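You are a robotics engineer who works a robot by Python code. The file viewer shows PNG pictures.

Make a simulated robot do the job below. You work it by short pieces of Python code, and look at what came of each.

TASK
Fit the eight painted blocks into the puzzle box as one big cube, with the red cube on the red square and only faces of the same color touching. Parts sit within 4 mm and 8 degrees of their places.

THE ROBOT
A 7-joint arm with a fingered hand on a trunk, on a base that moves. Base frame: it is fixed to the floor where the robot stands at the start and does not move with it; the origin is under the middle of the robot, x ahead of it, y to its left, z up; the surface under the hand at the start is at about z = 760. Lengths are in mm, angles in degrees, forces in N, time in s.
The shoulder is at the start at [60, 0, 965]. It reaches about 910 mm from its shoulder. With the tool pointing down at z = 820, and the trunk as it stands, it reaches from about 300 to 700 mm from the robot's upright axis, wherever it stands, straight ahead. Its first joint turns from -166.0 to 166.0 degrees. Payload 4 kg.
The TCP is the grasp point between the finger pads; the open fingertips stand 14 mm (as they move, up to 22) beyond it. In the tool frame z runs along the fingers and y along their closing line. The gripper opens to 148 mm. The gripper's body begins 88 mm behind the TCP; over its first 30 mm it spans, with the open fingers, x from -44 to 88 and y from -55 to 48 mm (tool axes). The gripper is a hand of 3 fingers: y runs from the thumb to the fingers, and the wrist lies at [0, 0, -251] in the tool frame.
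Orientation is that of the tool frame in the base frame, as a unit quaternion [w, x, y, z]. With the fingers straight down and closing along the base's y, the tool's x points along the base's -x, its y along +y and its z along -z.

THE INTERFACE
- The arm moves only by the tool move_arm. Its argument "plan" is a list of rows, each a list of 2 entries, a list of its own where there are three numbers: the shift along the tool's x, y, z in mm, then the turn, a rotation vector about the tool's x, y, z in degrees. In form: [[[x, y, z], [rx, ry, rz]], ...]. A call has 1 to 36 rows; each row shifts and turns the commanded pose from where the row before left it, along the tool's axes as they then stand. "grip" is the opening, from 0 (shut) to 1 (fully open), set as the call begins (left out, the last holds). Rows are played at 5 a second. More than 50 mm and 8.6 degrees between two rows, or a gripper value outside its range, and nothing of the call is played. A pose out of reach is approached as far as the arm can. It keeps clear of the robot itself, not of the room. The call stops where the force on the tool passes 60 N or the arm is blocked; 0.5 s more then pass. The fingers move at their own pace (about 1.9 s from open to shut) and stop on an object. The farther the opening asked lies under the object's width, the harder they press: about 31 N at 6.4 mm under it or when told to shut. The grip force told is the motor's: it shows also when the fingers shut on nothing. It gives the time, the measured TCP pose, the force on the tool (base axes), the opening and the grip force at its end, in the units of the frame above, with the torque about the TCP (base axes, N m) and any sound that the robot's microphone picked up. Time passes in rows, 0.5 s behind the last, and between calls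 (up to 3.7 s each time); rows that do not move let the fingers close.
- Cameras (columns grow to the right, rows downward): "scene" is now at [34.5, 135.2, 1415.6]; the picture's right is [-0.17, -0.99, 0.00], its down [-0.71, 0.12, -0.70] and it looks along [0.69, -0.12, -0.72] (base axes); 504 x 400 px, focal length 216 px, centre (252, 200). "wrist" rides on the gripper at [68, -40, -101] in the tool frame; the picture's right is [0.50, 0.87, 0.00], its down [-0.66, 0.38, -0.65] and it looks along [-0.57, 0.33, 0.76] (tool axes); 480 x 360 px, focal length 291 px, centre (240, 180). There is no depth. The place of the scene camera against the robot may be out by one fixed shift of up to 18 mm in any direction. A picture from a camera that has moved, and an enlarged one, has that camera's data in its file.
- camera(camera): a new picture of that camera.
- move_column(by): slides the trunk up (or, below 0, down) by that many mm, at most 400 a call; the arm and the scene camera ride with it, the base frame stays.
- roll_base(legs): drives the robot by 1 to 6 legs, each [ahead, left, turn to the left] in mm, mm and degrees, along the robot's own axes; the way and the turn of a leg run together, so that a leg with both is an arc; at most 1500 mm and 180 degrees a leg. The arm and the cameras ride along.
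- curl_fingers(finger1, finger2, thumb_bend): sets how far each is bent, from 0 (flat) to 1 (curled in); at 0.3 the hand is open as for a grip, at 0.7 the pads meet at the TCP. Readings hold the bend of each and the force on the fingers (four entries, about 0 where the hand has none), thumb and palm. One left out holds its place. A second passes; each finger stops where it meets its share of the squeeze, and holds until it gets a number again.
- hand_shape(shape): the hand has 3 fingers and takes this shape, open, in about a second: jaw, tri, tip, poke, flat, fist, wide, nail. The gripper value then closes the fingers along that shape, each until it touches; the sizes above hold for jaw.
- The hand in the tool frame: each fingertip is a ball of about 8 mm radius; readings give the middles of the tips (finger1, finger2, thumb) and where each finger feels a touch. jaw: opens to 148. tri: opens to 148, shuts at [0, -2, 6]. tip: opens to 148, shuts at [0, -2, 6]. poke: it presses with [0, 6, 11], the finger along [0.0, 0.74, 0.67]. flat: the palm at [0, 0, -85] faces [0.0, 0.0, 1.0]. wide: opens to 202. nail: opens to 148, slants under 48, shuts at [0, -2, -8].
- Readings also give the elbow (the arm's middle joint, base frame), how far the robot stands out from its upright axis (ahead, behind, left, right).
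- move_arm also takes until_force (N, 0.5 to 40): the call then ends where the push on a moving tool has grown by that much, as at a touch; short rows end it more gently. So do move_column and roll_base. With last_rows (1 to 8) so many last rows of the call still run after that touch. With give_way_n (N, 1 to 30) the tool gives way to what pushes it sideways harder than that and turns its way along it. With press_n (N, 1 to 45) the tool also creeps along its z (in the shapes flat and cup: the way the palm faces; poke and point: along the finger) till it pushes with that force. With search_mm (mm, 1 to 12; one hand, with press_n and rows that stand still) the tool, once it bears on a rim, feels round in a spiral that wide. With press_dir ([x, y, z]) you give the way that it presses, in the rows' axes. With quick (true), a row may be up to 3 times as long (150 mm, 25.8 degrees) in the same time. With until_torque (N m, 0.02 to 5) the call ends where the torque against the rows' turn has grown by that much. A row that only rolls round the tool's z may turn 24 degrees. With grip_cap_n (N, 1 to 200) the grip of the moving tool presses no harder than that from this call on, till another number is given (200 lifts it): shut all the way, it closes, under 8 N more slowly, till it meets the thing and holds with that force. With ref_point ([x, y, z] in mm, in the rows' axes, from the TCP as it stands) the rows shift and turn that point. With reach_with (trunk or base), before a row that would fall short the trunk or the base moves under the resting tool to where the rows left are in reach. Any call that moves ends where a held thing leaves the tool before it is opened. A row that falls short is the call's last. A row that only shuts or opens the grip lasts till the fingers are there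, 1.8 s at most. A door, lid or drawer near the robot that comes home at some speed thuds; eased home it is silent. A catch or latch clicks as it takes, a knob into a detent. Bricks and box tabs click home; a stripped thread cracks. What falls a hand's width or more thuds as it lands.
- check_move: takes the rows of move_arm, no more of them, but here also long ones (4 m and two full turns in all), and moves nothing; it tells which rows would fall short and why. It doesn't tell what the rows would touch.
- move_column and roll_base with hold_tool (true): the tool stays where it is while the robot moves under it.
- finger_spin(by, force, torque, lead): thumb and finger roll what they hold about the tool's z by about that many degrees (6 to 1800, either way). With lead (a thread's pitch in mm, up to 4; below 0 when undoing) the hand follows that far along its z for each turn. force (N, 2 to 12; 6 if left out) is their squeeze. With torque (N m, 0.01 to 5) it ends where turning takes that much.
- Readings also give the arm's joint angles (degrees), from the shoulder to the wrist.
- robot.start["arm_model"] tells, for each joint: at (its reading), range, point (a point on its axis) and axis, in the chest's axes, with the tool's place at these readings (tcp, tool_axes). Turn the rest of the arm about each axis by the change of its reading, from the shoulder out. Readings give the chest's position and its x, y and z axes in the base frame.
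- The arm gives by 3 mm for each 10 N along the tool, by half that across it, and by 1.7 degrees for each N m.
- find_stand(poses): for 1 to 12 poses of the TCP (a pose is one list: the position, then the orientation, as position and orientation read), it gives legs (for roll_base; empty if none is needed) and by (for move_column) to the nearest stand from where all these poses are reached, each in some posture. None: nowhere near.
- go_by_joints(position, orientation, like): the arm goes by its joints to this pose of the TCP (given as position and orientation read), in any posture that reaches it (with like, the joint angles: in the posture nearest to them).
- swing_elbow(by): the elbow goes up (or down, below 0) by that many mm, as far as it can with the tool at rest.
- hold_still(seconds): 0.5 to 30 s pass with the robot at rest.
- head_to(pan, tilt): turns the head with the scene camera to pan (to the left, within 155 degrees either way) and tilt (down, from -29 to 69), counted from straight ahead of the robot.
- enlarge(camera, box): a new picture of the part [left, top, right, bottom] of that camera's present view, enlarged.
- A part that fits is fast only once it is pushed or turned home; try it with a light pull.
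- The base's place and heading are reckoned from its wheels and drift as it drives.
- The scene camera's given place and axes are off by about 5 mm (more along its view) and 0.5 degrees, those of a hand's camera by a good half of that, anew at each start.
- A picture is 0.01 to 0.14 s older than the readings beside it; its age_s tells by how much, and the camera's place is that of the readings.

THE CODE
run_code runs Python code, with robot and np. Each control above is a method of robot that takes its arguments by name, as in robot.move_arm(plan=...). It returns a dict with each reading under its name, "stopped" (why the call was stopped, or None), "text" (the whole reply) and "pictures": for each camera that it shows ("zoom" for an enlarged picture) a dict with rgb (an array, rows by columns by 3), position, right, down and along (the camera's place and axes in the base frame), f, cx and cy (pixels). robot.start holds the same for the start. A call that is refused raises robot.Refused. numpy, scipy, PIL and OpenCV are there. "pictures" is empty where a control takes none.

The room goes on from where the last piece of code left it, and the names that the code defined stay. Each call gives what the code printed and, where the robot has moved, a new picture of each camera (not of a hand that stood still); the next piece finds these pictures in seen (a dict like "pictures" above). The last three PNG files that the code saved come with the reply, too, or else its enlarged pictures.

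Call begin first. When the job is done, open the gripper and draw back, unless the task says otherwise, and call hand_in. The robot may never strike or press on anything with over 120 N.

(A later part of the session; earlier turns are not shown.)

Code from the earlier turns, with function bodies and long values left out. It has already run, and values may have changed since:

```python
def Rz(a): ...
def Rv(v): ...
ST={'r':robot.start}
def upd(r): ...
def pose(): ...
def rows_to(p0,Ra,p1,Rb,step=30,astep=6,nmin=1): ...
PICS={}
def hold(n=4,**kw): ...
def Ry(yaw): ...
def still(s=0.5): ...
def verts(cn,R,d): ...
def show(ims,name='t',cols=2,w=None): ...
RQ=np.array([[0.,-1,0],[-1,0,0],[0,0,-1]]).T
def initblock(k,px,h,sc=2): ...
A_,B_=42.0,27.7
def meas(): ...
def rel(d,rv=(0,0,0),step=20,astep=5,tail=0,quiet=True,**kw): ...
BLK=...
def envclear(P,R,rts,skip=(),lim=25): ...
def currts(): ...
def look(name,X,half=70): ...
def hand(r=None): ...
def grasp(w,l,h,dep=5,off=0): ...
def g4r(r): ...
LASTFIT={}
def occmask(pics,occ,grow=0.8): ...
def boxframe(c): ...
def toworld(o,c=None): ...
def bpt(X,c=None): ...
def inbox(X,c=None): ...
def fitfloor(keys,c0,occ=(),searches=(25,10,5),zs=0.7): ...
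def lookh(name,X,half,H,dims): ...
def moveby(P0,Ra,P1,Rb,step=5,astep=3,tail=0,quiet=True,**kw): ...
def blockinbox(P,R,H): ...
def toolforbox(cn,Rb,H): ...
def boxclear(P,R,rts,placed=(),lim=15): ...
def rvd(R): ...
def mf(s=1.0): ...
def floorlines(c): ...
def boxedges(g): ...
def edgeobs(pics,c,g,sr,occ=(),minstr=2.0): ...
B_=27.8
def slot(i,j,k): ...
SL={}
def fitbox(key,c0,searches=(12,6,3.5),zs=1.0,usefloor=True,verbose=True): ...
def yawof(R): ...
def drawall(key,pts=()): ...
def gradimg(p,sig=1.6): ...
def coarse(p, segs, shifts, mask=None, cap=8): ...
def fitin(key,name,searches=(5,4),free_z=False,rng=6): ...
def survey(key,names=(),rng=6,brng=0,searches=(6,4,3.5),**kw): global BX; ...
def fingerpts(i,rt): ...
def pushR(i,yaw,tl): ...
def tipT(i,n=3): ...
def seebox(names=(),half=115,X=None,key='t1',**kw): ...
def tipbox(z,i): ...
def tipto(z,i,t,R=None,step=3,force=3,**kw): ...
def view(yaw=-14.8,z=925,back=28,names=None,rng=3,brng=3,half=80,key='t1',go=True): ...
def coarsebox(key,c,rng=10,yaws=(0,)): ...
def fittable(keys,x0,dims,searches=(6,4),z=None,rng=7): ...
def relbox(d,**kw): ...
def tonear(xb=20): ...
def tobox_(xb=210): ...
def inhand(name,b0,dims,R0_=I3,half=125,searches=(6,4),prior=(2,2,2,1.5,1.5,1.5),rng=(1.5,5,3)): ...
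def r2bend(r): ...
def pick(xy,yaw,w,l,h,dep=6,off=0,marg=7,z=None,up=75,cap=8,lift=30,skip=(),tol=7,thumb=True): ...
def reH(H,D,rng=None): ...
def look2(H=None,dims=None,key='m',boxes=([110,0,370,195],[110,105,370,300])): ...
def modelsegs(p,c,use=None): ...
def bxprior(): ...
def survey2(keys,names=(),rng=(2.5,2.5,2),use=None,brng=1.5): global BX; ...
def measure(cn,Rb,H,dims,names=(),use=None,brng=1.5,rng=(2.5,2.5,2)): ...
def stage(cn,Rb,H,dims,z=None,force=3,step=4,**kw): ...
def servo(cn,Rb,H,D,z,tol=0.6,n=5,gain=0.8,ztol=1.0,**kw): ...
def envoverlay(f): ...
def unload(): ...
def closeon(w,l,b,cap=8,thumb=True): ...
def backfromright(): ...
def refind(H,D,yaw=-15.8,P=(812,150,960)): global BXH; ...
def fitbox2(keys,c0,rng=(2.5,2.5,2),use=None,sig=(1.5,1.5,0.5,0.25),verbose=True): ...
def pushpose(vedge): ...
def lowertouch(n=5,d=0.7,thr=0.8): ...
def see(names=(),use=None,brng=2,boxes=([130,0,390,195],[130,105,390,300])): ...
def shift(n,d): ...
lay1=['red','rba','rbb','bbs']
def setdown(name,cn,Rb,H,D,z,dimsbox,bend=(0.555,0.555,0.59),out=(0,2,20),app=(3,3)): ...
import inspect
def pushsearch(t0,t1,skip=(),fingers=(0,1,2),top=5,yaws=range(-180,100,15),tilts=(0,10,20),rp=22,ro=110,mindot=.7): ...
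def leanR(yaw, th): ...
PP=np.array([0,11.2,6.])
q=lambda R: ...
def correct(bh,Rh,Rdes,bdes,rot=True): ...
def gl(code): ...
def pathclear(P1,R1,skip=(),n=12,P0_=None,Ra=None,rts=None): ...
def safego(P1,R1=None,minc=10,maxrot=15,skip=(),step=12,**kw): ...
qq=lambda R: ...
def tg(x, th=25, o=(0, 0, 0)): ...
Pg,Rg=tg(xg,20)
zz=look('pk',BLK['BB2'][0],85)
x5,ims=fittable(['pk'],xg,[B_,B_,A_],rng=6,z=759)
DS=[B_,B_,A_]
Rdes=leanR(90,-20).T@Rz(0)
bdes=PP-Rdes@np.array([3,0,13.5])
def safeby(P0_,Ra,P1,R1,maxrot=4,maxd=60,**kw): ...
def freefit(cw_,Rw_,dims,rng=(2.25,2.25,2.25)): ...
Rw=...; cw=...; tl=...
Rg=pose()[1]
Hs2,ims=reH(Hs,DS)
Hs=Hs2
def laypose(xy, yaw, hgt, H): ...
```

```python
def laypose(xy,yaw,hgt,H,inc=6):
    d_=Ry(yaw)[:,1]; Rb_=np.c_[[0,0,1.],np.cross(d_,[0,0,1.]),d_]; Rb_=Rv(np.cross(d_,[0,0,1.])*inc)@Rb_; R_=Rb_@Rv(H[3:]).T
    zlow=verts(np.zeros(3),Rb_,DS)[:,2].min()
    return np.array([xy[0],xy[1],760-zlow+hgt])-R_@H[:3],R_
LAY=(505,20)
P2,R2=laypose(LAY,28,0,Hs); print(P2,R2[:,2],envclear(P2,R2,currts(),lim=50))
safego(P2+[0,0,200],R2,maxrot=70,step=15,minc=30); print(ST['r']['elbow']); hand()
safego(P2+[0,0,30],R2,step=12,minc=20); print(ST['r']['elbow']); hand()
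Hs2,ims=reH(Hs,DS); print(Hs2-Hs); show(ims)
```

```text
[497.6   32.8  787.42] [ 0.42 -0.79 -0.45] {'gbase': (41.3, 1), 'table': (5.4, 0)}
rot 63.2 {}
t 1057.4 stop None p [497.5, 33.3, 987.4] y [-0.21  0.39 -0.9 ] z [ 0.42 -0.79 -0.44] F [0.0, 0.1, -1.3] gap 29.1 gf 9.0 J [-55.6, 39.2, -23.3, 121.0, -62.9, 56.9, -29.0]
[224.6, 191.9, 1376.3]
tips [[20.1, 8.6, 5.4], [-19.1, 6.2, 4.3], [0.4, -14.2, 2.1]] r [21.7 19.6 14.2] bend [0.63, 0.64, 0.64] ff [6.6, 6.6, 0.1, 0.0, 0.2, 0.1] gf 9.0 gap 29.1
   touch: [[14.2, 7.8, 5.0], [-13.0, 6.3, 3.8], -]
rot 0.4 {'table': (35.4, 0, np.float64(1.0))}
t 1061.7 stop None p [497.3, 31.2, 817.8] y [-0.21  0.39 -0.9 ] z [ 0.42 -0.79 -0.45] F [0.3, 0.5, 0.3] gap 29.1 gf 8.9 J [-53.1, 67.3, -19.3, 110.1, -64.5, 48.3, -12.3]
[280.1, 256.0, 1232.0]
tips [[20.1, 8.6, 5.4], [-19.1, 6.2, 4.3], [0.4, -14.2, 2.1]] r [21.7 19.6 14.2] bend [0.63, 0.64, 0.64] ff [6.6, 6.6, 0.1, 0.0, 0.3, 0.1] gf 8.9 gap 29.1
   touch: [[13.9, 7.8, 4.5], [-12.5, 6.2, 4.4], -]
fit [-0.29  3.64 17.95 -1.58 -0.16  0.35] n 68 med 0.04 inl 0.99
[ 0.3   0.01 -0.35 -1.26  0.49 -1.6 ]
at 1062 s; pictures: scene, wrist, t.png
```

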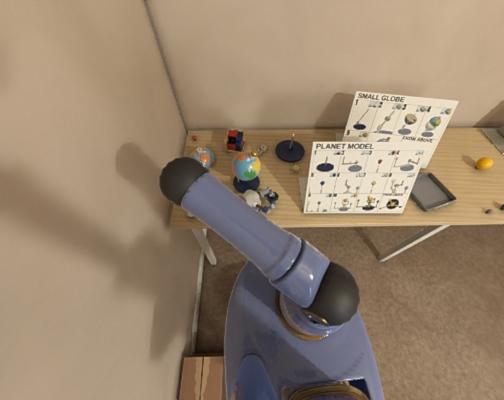

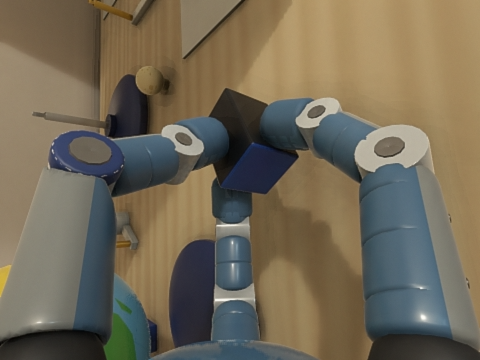

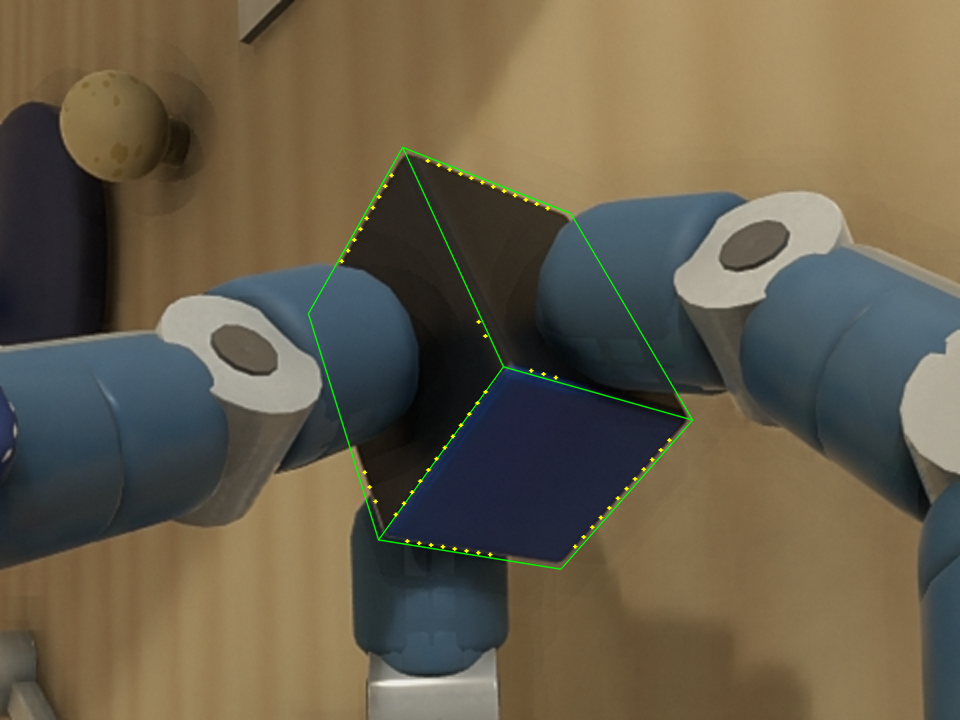

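```python
Hs=Hs2
def zlow():
    P_,R_=meas(); V_=verts(P_+R_@Hs[:3],R_@Rv(Hs[3:]),DS); return np.sort(V_[:,2])[:4]-760
print(zlow())
r=rel([0,0,-(zlow()[0]-3)],step=3,until_force=3); print(zlow())
ok=lowertouch(9,.8); hand()
Hs2,ims=reH(Hs,DS); print(Hs2-Hs); Hs=Hs2; print(zlow(),envclear(*meas(),currts())); show(ims)
```

```text
[29.47 29.65 35.11 35.29]
[2.62 2.79 8.27 8.45]
touch 8 [-0.35  0.35  0.91]
tips [[19.4, 6.8, 5.1], [-19.1, 6.2, 4.3], [0.4, -14.2, 2.1]] r [20.2 19.6 14.2] bend [0.63, 0.64, 0.64] ff [6.7, 6.5, 0.1, 0.0, 1.1, 0.0] gf 9.1 gap 29.2
   touch: [[14.8, 7.0, 5.0], [-13.2, 5.7, 3.3], [0.5, -8.1, 5.2]]
fit [ 0.15  2.65 17.41  4.52 -0.46 -0.38] n 73 med 0.07 inl 0.99
[ 0.44 -0.99 -0.54  3.19 -2.53  3.63]
[-0.25 -0.18  2.06  2.12] {'table': (3.6, 0)}
at 1079 s; pictures: scene, wrist, t.png
```

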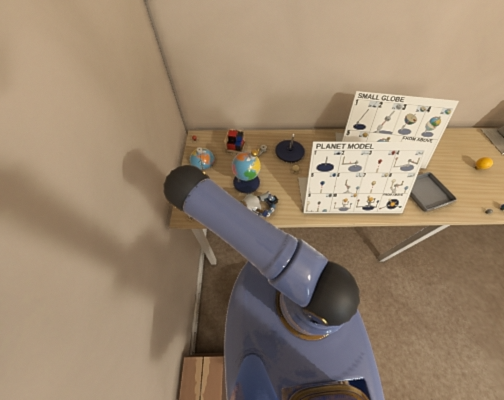

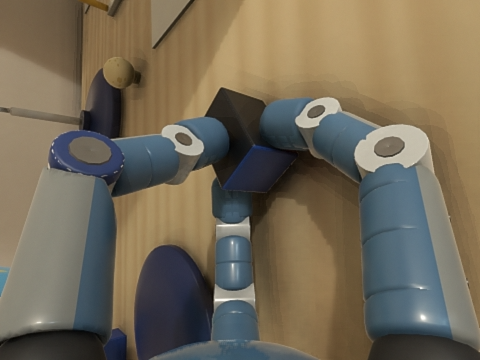

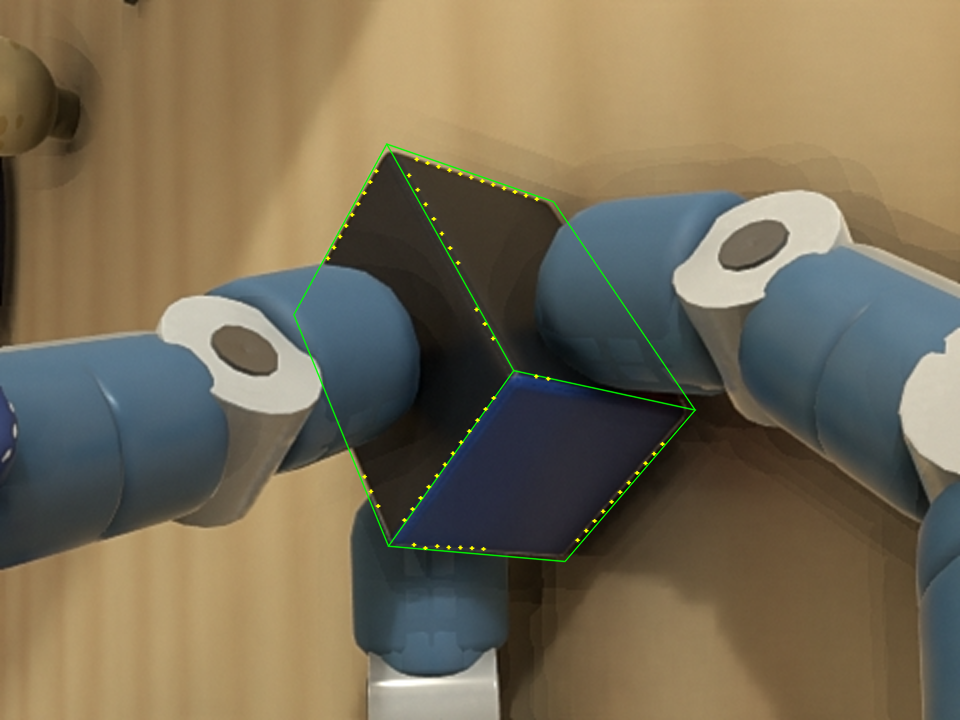

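```python
P_,R_=meas(); cl=P_+R_@Hs[:3]; el=(R_@Rv(Hs[3:]))[:,2]; xl=[cl[0],cl[1],np.degrees(np.arctan2(el[1],el[0]))]; print(xl)
hold(3,grip=0,grip_cap_n=4)
hold(5,grip=g4r(27)); hand(); print(mf(.6))
r=rel([0,0,8],step=2,until_force=3); hold(3,grip=g4r(32))
r=rel([0,0,40],step=6,until_force=3)
zz=look('pk',[xl[0],xl[1],774],85)
xl,ims=fittable(['pk'],xl,[A_,B_,B_],rng=7); print(xl,LASTFIT); show(ims)
```

```text
[np.float64(505.77490854251397), np.float64(16.83223812434914), np.float64(118.22912392459187)]
tips [[22.8, 13.7, 6.3], [-23.6, 13.6, 5.5], [0.0, -27.0, 5.9]] r [26.6 27.2 27. ] bend [0.6, 0.6, 0.6] ff [0.3, 0.3, 0.0, 0.0, 0.1, 0.1] gf 0.0 gap 37.9
   touch: [-, [-37.1, 29.1, -4.7], -]
[ 0.08 -0.12  0.42]
fit [505.69  17.41 117.93] n 43 med 0.11 inl 1.0
[505.69  17.41 117.93] {'n': 43, 'inl': np.float64(1.0), 'score': np.float64(9.583663470226258)}
at 1087 s; pictures: scene, wrist, t.png
```

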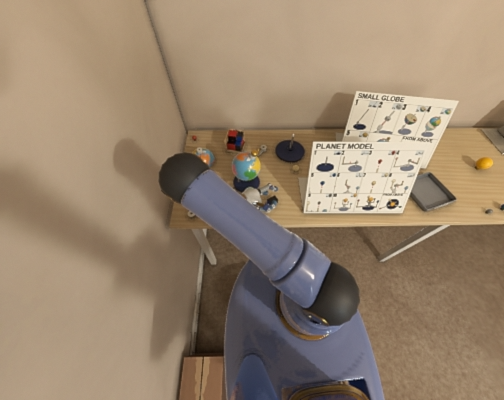

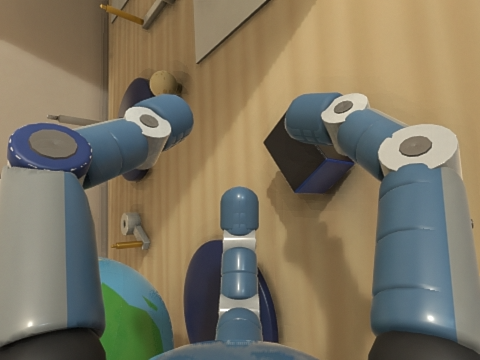

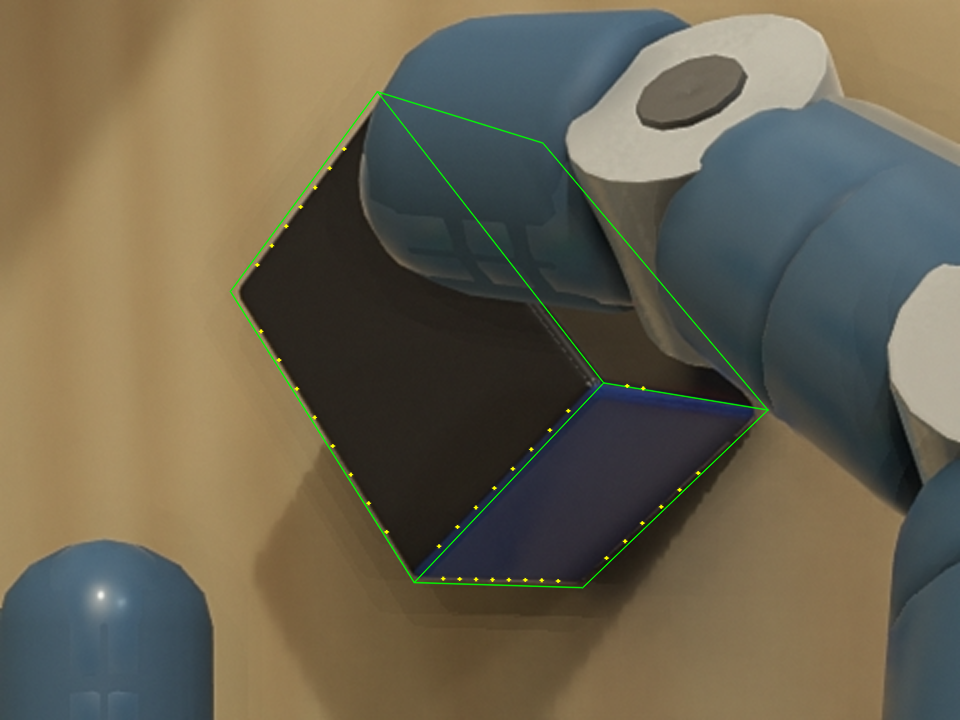

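```python
P_,R_=meas()
safego(P_+[0,0,130],R_,step=15,minc=20)
safego([495,30,990],Ry(0),maxrot=72,step=15,minc=20)
safego([500,20,960],Ry(xl[2]-180),maxrot=70,step=15,minc=20)
D=[A_,B_,B_]
for dep in (5,6,7):
    b_,rts_=grasp(A_,B_,B_,dep,0); Hn=np.r_[b_+[0,-4,-1],0,0,0]
    for cn in ([63,52,55.9],[61,50,55.9],[60,48,55.9]):
        P_,R_=toolforbox(np.array(cn),RQ,Hn); print(dep,cn,boxclear(P_,R_,[rts_[0],rts_[1],22],list(SL),lim=9),boxclear(P_,R_,[rts_[0]+6,rts_[1]+6,24],list(SL),lim=9))
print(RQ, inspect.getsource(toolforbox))
```

```text
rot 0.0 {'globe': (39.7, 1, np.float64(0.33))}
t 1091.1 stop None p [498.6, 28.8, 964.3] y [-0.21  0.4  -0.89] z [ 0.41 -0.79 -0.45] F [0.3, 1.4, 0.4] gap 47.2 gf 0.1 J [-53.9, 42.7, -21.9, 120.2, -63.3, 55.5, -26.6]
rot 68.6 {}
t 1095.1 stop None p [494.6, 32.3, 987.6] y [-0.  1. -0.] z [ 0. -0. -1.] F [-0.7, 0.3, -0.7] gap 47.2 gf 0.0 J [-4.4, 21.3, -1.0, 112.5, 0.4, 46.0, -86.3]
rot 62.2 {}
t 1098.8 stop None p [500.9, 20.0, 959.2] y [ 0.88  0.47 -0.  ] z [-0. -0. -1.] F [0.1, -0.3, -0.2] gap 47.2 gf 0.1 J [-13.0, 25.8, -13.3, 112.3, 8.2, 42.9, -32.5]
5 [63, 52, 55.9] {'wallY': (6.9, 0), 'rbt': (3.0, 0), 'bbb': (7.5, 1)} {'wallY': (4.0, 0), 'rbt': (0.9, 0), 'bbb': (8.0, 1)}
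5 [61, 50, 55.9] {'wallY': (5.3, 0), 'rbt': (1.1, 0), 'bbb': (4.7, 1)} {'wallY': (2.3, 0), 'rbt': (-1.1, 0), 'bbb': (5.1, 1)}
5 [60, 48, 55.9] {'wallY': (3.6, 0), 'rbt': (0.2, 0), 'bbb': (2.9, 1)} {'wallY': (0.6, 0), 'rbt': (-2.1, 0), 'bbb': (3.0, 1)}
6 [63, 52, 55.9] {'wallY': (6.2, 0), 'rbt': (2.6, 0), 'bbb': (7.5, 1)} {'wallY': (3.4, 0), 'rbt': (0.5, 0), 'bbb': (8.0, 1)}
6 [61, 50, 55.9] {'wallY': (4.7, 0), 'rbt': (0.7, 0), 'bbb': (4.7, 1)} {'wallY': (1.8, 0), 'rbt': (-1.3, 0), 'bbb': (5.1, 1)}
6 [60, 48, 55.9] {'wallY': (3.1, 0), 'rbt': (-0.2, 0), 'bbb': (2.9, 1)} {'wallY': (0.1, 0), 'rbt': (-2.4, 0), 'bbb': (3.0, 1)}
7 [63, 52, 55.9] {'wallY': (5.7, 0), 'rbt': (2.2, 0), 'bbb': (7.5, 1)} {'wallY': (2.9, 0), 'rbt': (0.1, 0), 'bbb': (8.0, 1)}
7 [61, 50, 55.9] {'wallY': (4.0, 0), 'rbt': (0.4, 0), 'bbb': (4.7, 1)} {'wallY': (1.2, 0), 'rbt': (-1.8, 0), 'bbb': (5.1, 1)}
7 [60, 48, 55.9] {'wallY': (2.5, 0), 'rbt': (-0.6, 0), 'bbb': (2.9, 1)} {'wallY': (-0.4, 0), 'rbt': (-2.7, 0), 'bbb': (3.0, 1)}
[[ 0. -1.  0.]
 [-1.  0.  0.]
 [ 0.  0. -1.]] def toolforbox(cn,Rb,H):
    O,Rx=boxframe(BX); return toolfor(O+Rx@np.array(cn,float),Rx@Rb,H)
at 1099 s; pictures: scene, wrist
```

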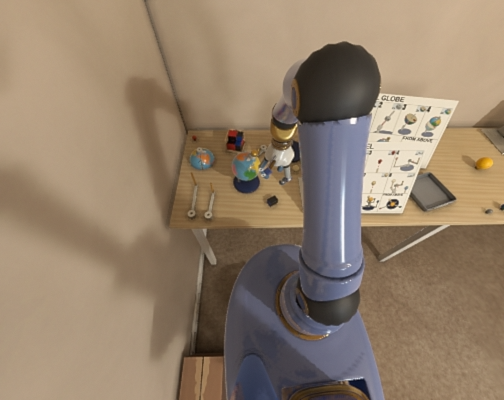

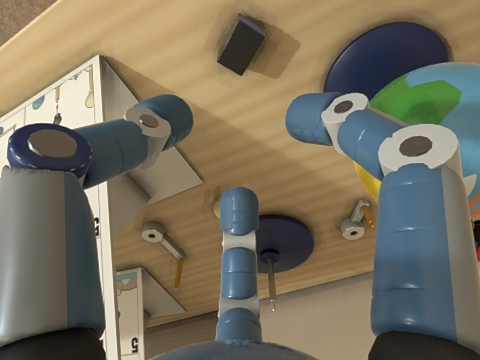

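```python
H=pick(xl[:2],xl[2]-180,A_,B_,B_,dep=5.5,off=-2,marg=7,lift=30); print(H)
```

```text
clear {'table': (13.6, 0)} {}
fine err [-0.25 -1.6   0.17] [-0.3   0.32 -0.01] J [-9.2, 37.3, -10.7, 115.9, 13.3, 28.2, -38.6]
fit [505.78  17.2  -62.12] n 76 med 0.08 inl 1.0
fit [505.57  18.62 -61.77] n 66 med 0.09 inl 1.0
fit [505.9   17.48 -61.47] n 71 med 0.13 inl 0.93
at grasp err [-0.52 -0.63  1.55]
tips [[27.0, 13.1, 5.0], [-27.0, 11.4, 5.3], [-0.1, -25.1, 4.4]] r [29.9 29.1 25.1] bend [0.58, 0.59, 0.59] ff [4.6, 4.6, 0.0, 0.1, 0.1, 0.1] gf 5.3 gap 44.9
   touch: [[20.4, 14.0, 5.2], [-21.1, 11.0, 5.1], -]
tips [[26.9, 11.4, 5.3], [-26.6, 9.7, 4.4], [-0.1, -22.3, 3.3]] r [29.  27.9 22.3] bend [0.59, 0.59, 0.6] ff [6.7, 6.8, 0.1, 0.1, 0.0, 0.0] gf 9.2 gap 42.8
   touch: [[20.7, 10.8, 4.7], [-20.3, 11.6, 5.1], -]
tips [[26.9, 11.4, 5.3], [-26.6, 9.7, 4.4], [-0.1, -22.3, 3.3]] r [29.  27.9 22.3] bend [0.59, 0.59, 0.6] ff [6.8, 6.8, 0.0, 0.0, 0.0, 0.0] gf 8.9 gap 42.8
   touch: [[20.4, 10.5, 5.5], [-21.1, 11.2, 5.2], -]
fit [-0.51 10.71 11.99  4.09  1.24  0.77] n 87 med 0.1 inl 0.99
[-0.51 10.71 11.99  4.09  1.24  0.77]
at 1125 s; pictures: scene, wrist, t.png
```

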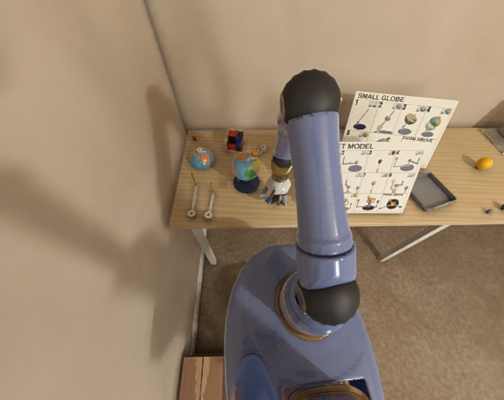

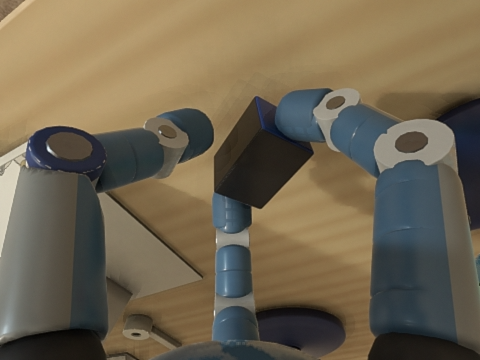

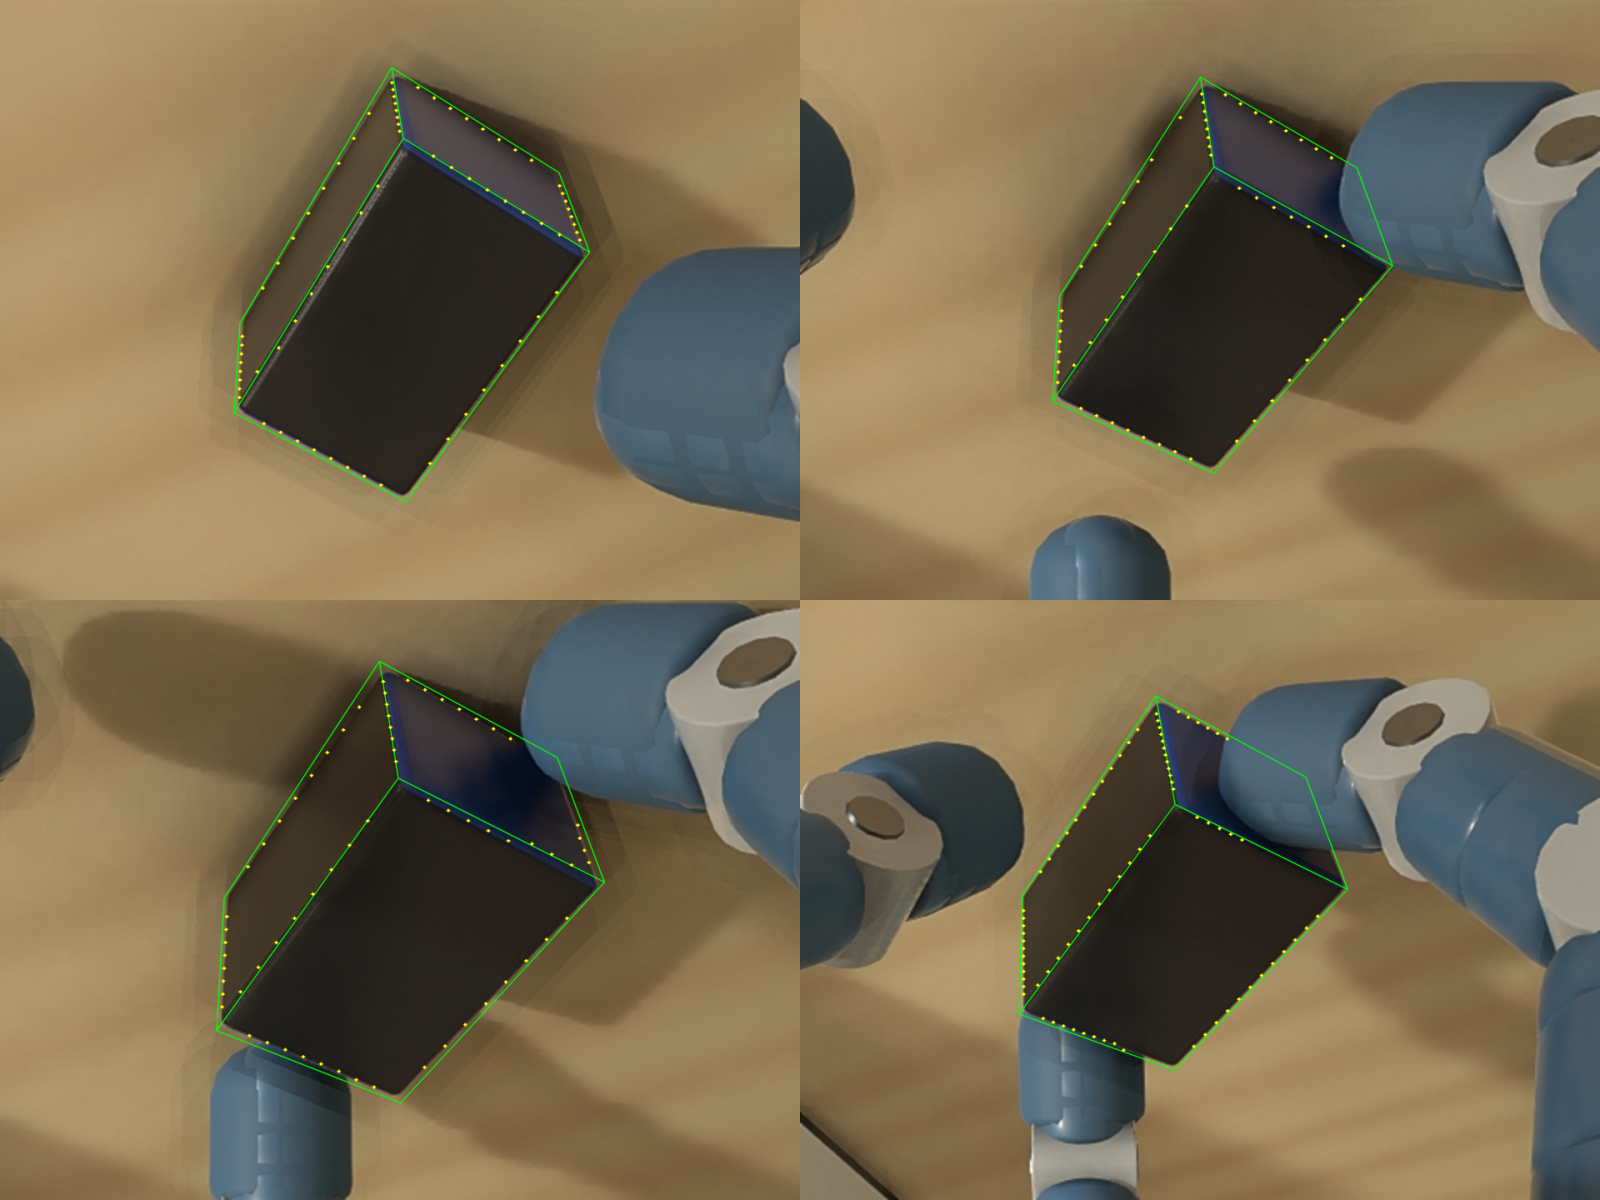

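```python
tobox_(); H,z=refind(H,D,yaw=-15.8,P=(812,145,970))
```

```text
t 1138.5 stop None p [639.7, 104.4, 1068.8] y [0.88 0.47 0.01] z [ 0.01  0.   -1.  ] F [0.4, 0.5, -0.1] gap 42.8 gf 9.2 J [-23.6, 9.1, -10.3, 113.5, 2.1, 57.3, -15.1]
[210.8, 4.5, 0.4]
fit [-0.24 10.66 11.77  0.02  0.37 -0.19] n 86 med 0.06 inl 1.0
tips [[26.9, 11.4, 5.3], [-26.6, 9.7, 4.4], [-0.1, -22.3, 3.3]] r [29.  27.9 22.3] bend [0.59, 0.59, 0.6] ff [6.7, 6.7, 0.0, 0.0, 0.0, 0.0] gf 9.6 gap 42.8
   touch: [[20.8, 11.4, 5.1], [-20.7, 10.9, 5.1], -]
[-0.24 10.66 11.77  4.11  1.6   0.57]
box [850.01 159.1  766.77 163.8 ] n 322 med 0.2 score 3.76
at 1145 s; pictures: scene, wrist, t.png
```

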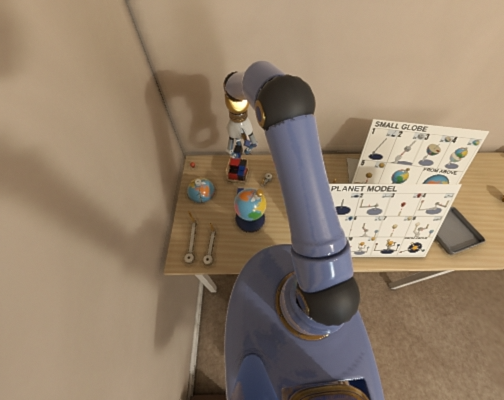

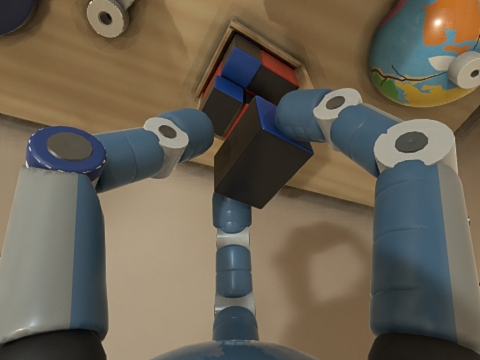

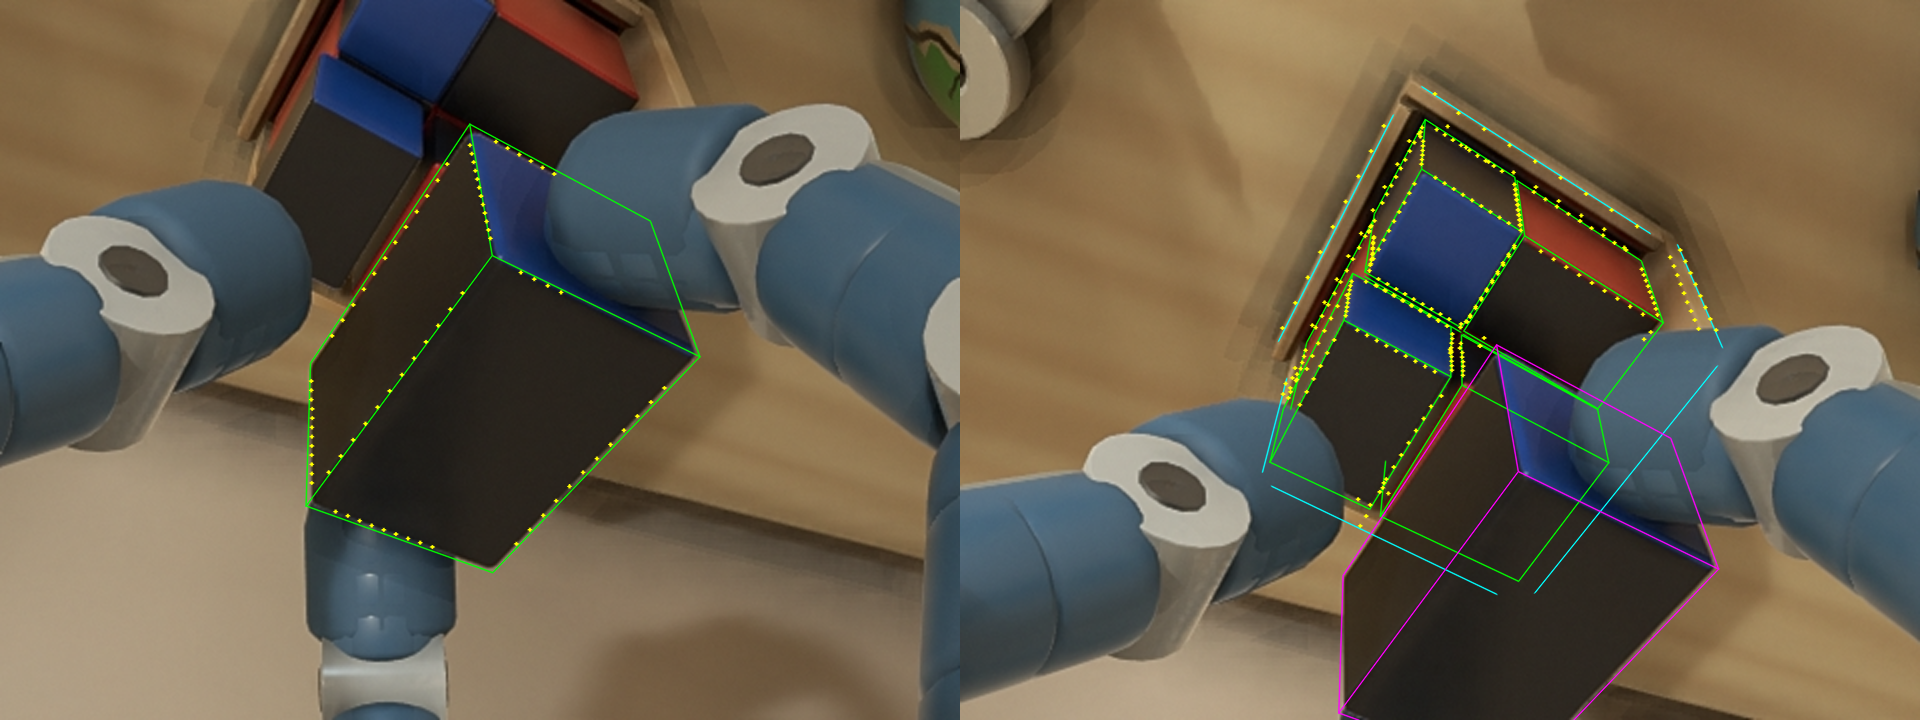

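```python
for cn in ([63,52,55.9],[62,51,55.9],[61,50,55.9]):
    P_,R_=toolforbox(np.array(cn),RQ,H); print(cn,R_[:,2],boxclear(P_,R_,[29,29,22],list(SL),lim=9),boxclear(P_,R_,[36,36,24],list(SL),lim=9),envclear(P_,R_,[29,29,22],skip=('box',),lim=40))
cn=np.array([62.5,51,55.9])
P_,R_=toolforbox(cn+[3,3,110],RQ,H)
safego(P_,R_,maxrot=95,skip=('box',),minc=25,step=15)
z,ims=stage(cn+[3,3,70],RQ,H,D); show(ims)
```

```text
[63, 52, 55.9] [ 0.06 -0.05 -1.  ] {'wallY': (5.7, 0), 'rbt': (3.8, 0), 'bbb': (7.1, 1)} {'wallY': (2.5, 0), 'rbt': (1.3, 0), 'bbb': (7.2, 1)} {}
[62, 51, 55.9] [ 0.06 -0.05 -1.  ] {'wallY': (4.9, 0), 'rbt': (2.8, 0), 'bbb': (5.8, 1)} {'wallY': (1.7, 0), 'rbt': (0.4, 0), 'bbb': (5.8, 1)} {}
[61, 50, 55.9] [ 0.06 -0.05 -1.  ] {'wallY': (4.1, 0), 'rbt': (1.9, 0), 'bbb': (4.5, 1)} {'wallY': (0.9, 0), 'rbt': (-0.6, 0), 'bbb': (4.4, 1)} {}
rot 89.8 {}
t 1151.6 stop None p [813.2, 160.5, 944.8] y [ 0.96 -0.27  0.07] z [ 0.06 -0.04 -1.  ] F [-0.4, -0.3, -1.1] gap 42.8 gf 9.5 J [-30.8, 47.7, -22.9, 78.4, 16.5, 54.9, 22.2]
fine err [-0.81  0.45 -0.94] [-0.04  0.13 -0.02] J [-30.1, 51.3, -21.6, 79.3, 17.3, 49.9, 21.7]
box [849.1  157.76 765.95 163.95] n 196 med 0.22 score 3.75
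held err [-0.75 -2.57  1.86] [-0.15  0.09 -0.12] u 50.8..78.7 v 30.4..72.5 zmin 113.8 {}
at 1156 s; pictures: scene, wrist, t.png
```

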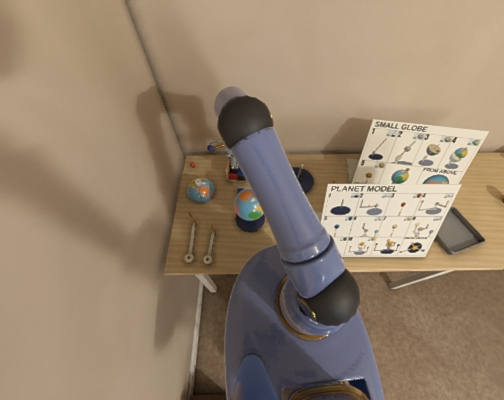

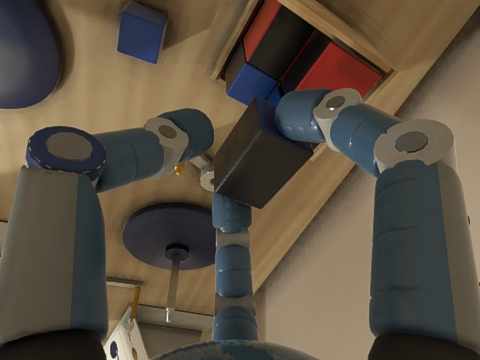

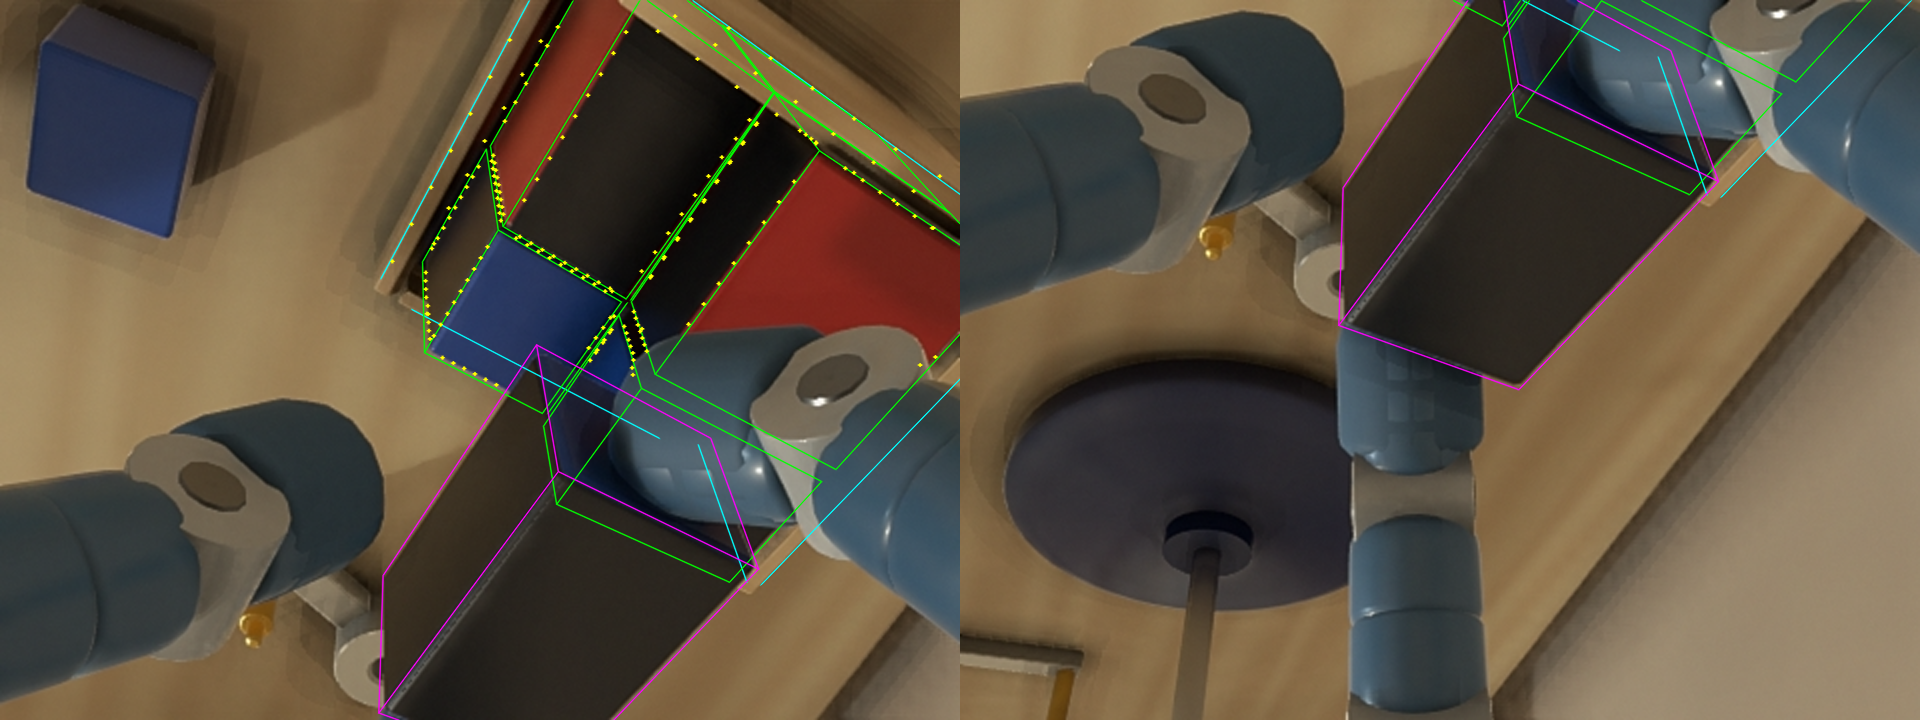

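```python
PICS['bl']=PICS['m0']
xb0,w1,w2=initblock('bl',[(42,42),(200,92),(172,238),(27,188)],27.8); print(xb0,w1,w2)
xbl,_=fittable(['bl'],xb0,[B_]*3,rng=4); print(xbl,LASTFIT)
BLK['blue']=(np.array([xbl[0],xbl[1],760+B_/2]),Rz(xbl[2]),[B_]*3)
z=setdown('bba',cn,RQ,H,D,z,[B_,A_,B_],out=(2,0,20))
```

```text
[np.float64(750.9813531636463), np.float64(157.19763374003273), np.float64(-3.599811325322544)] 27.366918864807086 28.43948956417947
fit [750.66 156.59  -8.37] n 74 med 0.14 inl 0.86
[750.66 156.59  -8.37] {'n': 74, 'inl': np.float64(0.8648648648648649), 'score': np.float64(9.700232686433374)}
box [851.19 157.03 766.84 164.  ] n 181 med 0.19 score 3.53
held err [ 1.06 -0.44  0.48] [-0.02  0.15 -0.08] u 52.6..80.5 v 32.5..74.6 zmin 87.4 {}
box [849.77 158.38 767.39 164.06] n 170 med 0.13 score 3.65
held err [-0.33  0.43  0.19] [-0.06  0.15 -0.11] u 49.2..77.1 v 31.4..73.5 zmin 54.1 {}
box [849.62 156.66 766.78 164.  ] n 168 med 0.13 score 3.65
held err [0.04 0.49 0.69] [ 0.04 -0.46  0.39] u 48.4..76.7 v 30.4..72.6 zmin 46.6 {'rbt': (5.1, 0), 'bbb': (6.7, 1)}
touch 5 [-0.17 -0.14  1.11]
box [849.87 157.67 765.67 163.96] n 165 med 0.15 score 3.67
held err [-1.71  0.58  0.45] [-0.04 -0.41  0.34] u 46.7..74.9 v 30.5..72.7 zmin 42.3 {'wallY': (5.6, 0), 'rbt': (2.0, 0), 'bbb': (4.7, 1)}
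tips [[27.0, 11.0, 4.5], [-27.7, 10.5, 4.9], [-0.1, -22.3, 3.3]] r [28.9 29.2 22.3] bend [0.59, 0.59, 0.6] ff [7.0, 7.2, 0.0, 0.0, 0.0, 0.0] gf 9.2 gap 42.9
   touch: [[21.4, 11.0, 4.3], [-21.1, 9.6, 4.4], -]
t 1185.3 stop None p [818.7, 157.2, 832.8] y [ 0.96 -0.26  0.07] z [ 0.06 -0.04 -1.  ] F [-1.6, -0.5, -0.5] gap 39.7 gf 0.4 J [-27.9, 59.3, -19.1, 77.0, 18.6, 44.4, 20.6]
tips [[30.9, 16.6, 6.3], [-30.9, 18.3, 6.2], [-0.2, -27.6, 6.2]] r [35.1 35.9 27.6] bend [0.55, 0.55, 0.59] ff [0.1, 0.1, 0.0, 0.1, 0.0, 0.0] gf 0.4 gap 39.7
[-0.13  0.13  0.01]
box [849.83 158.46 766.62 163.92] n 358 med 0.15 score 3.7
bba u 45.0..72.8 v 31.5..73.5 yaw 0.7 z 42.0 n 88 inl 0.75
at 1196 s; pictures: scene, wrist, t.png
```

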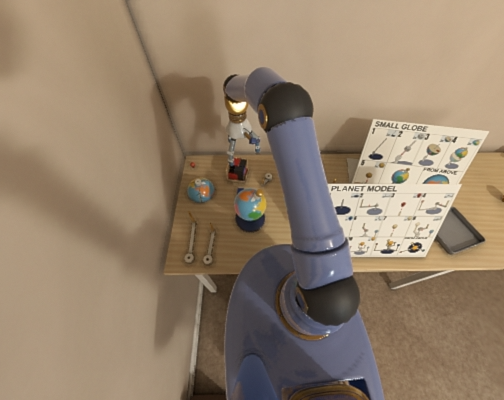

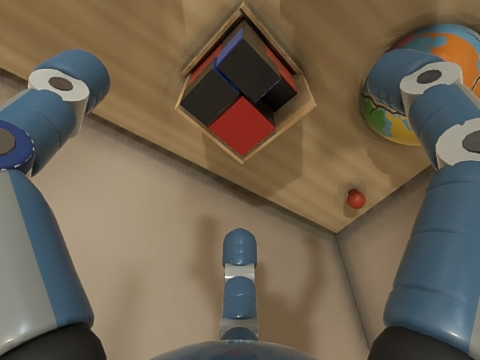

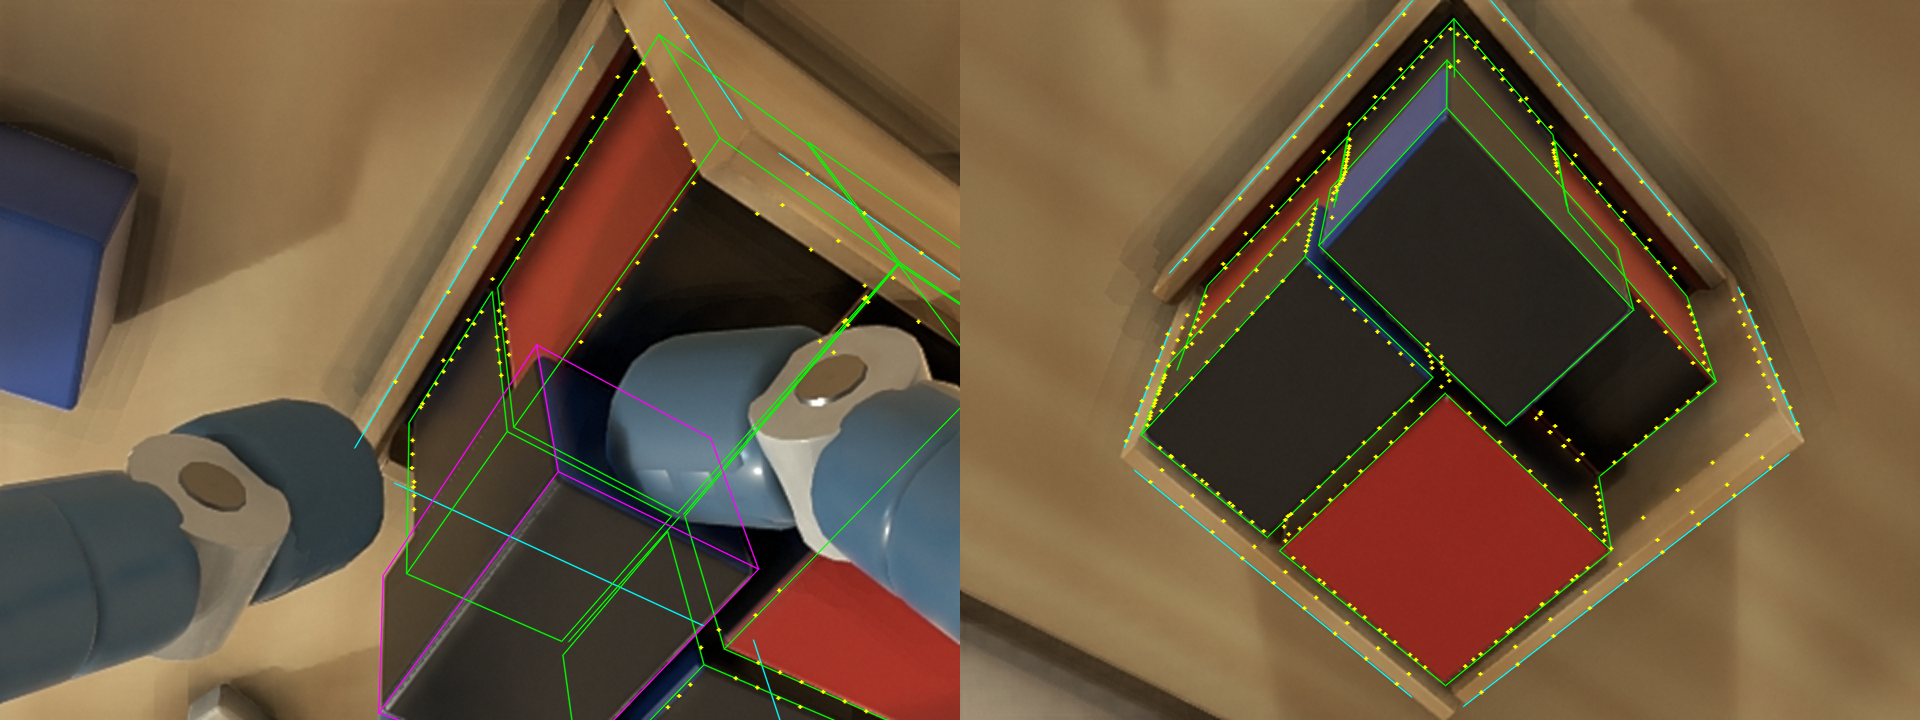

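```python
RPv=pushR(2,-16.1,10); tipn=np.array([0,-19.5,-9.5])
for t_ in ([59,90,61],[57.5,51,60],[21,90,61],[21,79,61]):
    P_=bpt(t_)-RPv@tipn
    print(t_,P_,envclear(P_,RPv,[110,110,None],skip=('box',),lim=45),boxclear(P_,RPv,[110,110,None],list(SL),lim=25))
P_=bpt([21,92,125])-RPv@tipn
safego(P_+[0,0,30],RPv,maxrot=25,skip=('box',),minc=20)
r=upd(robot.curl_fingers(finger1=0.04,finger2=0.04,thumb_bend=0.58)); still(1.0); hand()
safego(bpt([21,93,100])-RPv@tipT(2),RPv,skip=('box',),minc=15,step=8); hand()
z,ims=see(['bbb'],use=lay1+['rbt','bba'],brng=3); print(tipbox(z,2)); show(ims)
```

```text
[59, 90, 61] [827.97 138.17 821.65] {'globe': (38.8, 4)} {'wallX': (18.9, 1), 'rbt': (23.8, 1)}
[57.5, 51, 60] [840.21 175.23 820.65] {'half': (43.2, 0), 'wall': (36.9, 1)} {'wallX': (22.6, 1), 'wallY': (20.8, 1)}
[21, 90, 61] [864.48 127.65 821.65] {'wall': (10.3, 1)} {}
[21, 79, 61] [867.53 138.22 821.65] {'wall': (7.8, 1)} {}
rot 18.8 {}
t 1199.0 stop None p [863.4, 123.0, 916.6] y [0.27 0.95 0.17] z [ 0.05  0.17 -0.98] F [0.3, -1.0, -0.7] gap 118.2 gf 0.2 J [-3.3, 53.8, 6.5, 68.4, 4.7, 54.0, -69.1]
tips [[84.0, 49.0, -4.5], [-86.9, 49.6, -6.5], [-0.4, -30.5, 5.1]] r [ 97.2 100.1  30.5] bend [0.17, 0.15, 0.58] ff [0.1, 0.1, 0.0, 0.0, 0.1, 0.0] gf 0.2 gap 100.6
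rot 0.3 {'wall': (14.2, 1, np.float64(1.0))}
Traceback (most recent call last):
  File "code132", line 8, in <module>
    safego(bpt([21,93,100])-RPv@tipT(2),RPv,skip=('box',),minc=15,step=8); hand()
    ~~~~~~^^^^^^^^^^^^^^^^^^^^^^^^^^^^^^^^^^^^^^^^^^^^^^^^^^^^^^^^^^^^^^^
  File "code116", line 13, in safego
    assert all(v_[0]>=minc for v_ in w.values()), 'too close'
           ~~~^^^^^^^^^^^^^^^^^^^^^^^^^^^^^^^^^^
AssertionError: too close
at 1202 s; pictures: scene, wrist
```

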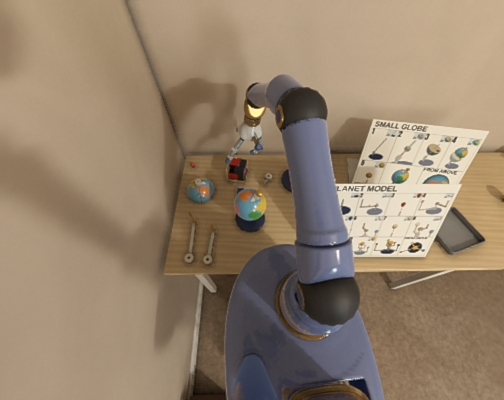

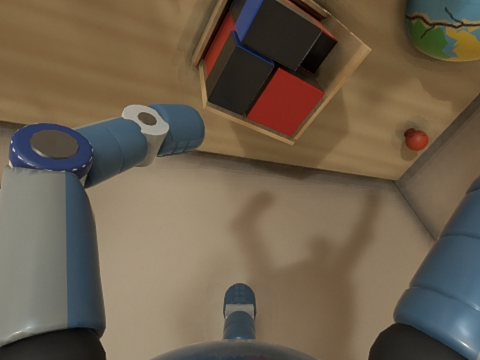

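```python
r=upd(robot.curl_fingers(finger1=0.15,finger2=0.27,thumb_bend=0.58)); hand(); still(2.0); hand(); still(2.0); hand()
for t_ in ([59,90,61],[57.5,51,60],[21,90,61],[21,79,61]):
    P_=bpt(t_)-RPv@tipT(2)
    print(t_,P_,envclear(P_,RPv,currts()[:2]+[None],skip=('box',),lim=45),boxclear(P_,RPv,currts()[:2]+[None],list(SL),lim=25))
```

```text
tips [[85.8, 50.2, -3.1], [-78.6, 45.3, 2.6], [-0.6, -25.7, 2.5]] r [99.4 90.7 25.7] bend [0.15, 0.23, 0.57] ff [0.0, 0.0, 0.0, 0.1, 0.0, 0.0] gf 0.0 gap 99.4
tips [[85.8, 50.2, -3.1], [-74.6, 43.3, 3.9], [0.2, -27.4, 2.7]] r [99.4 86.3 27.4] bend [0.15, 0.27, 0.57] ff [0.0, 0.0, 0.1, 0.0, 0.0, 0.0] gf 0.0 gap 100.3
tips [[85.8, 50.2, -3.1], [-74.6, 43.3, 3.9], [0.2, -27.4, 2.7]] r [99.4 86.3 27.4] bend [0.15, 0.27, 0.57] ff [0.1, 0.1, 0.1, 0.1, 0.0, 0.1] gf 0.1 gap 100.3
[59, 90, 61] [829.73 143.56 835.04] {} {'wallX': (1.5, 1), 'wallY': (14.7, 1), 'rbt': (6.8, 1), 'bbb': (18.9, 1)}
[57.5, 51, 60] [841.97 180.62 834.04] {} {'wallX': (11.3, 1), 'wallY': (6.8, 1), 'rbt': (14.9, 1)}
[21, 90, 61] [866.24 133.03 835.04] {'wall': (30.5, 1)} {'wallY': (24.5, 0)}
[21, 79, 61] [869.29 143.6  835.04] {'wall': (27.9, 1)} {'wallY': (20.7, 0)}
at 1207 s; pictures: scene, wrist
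```

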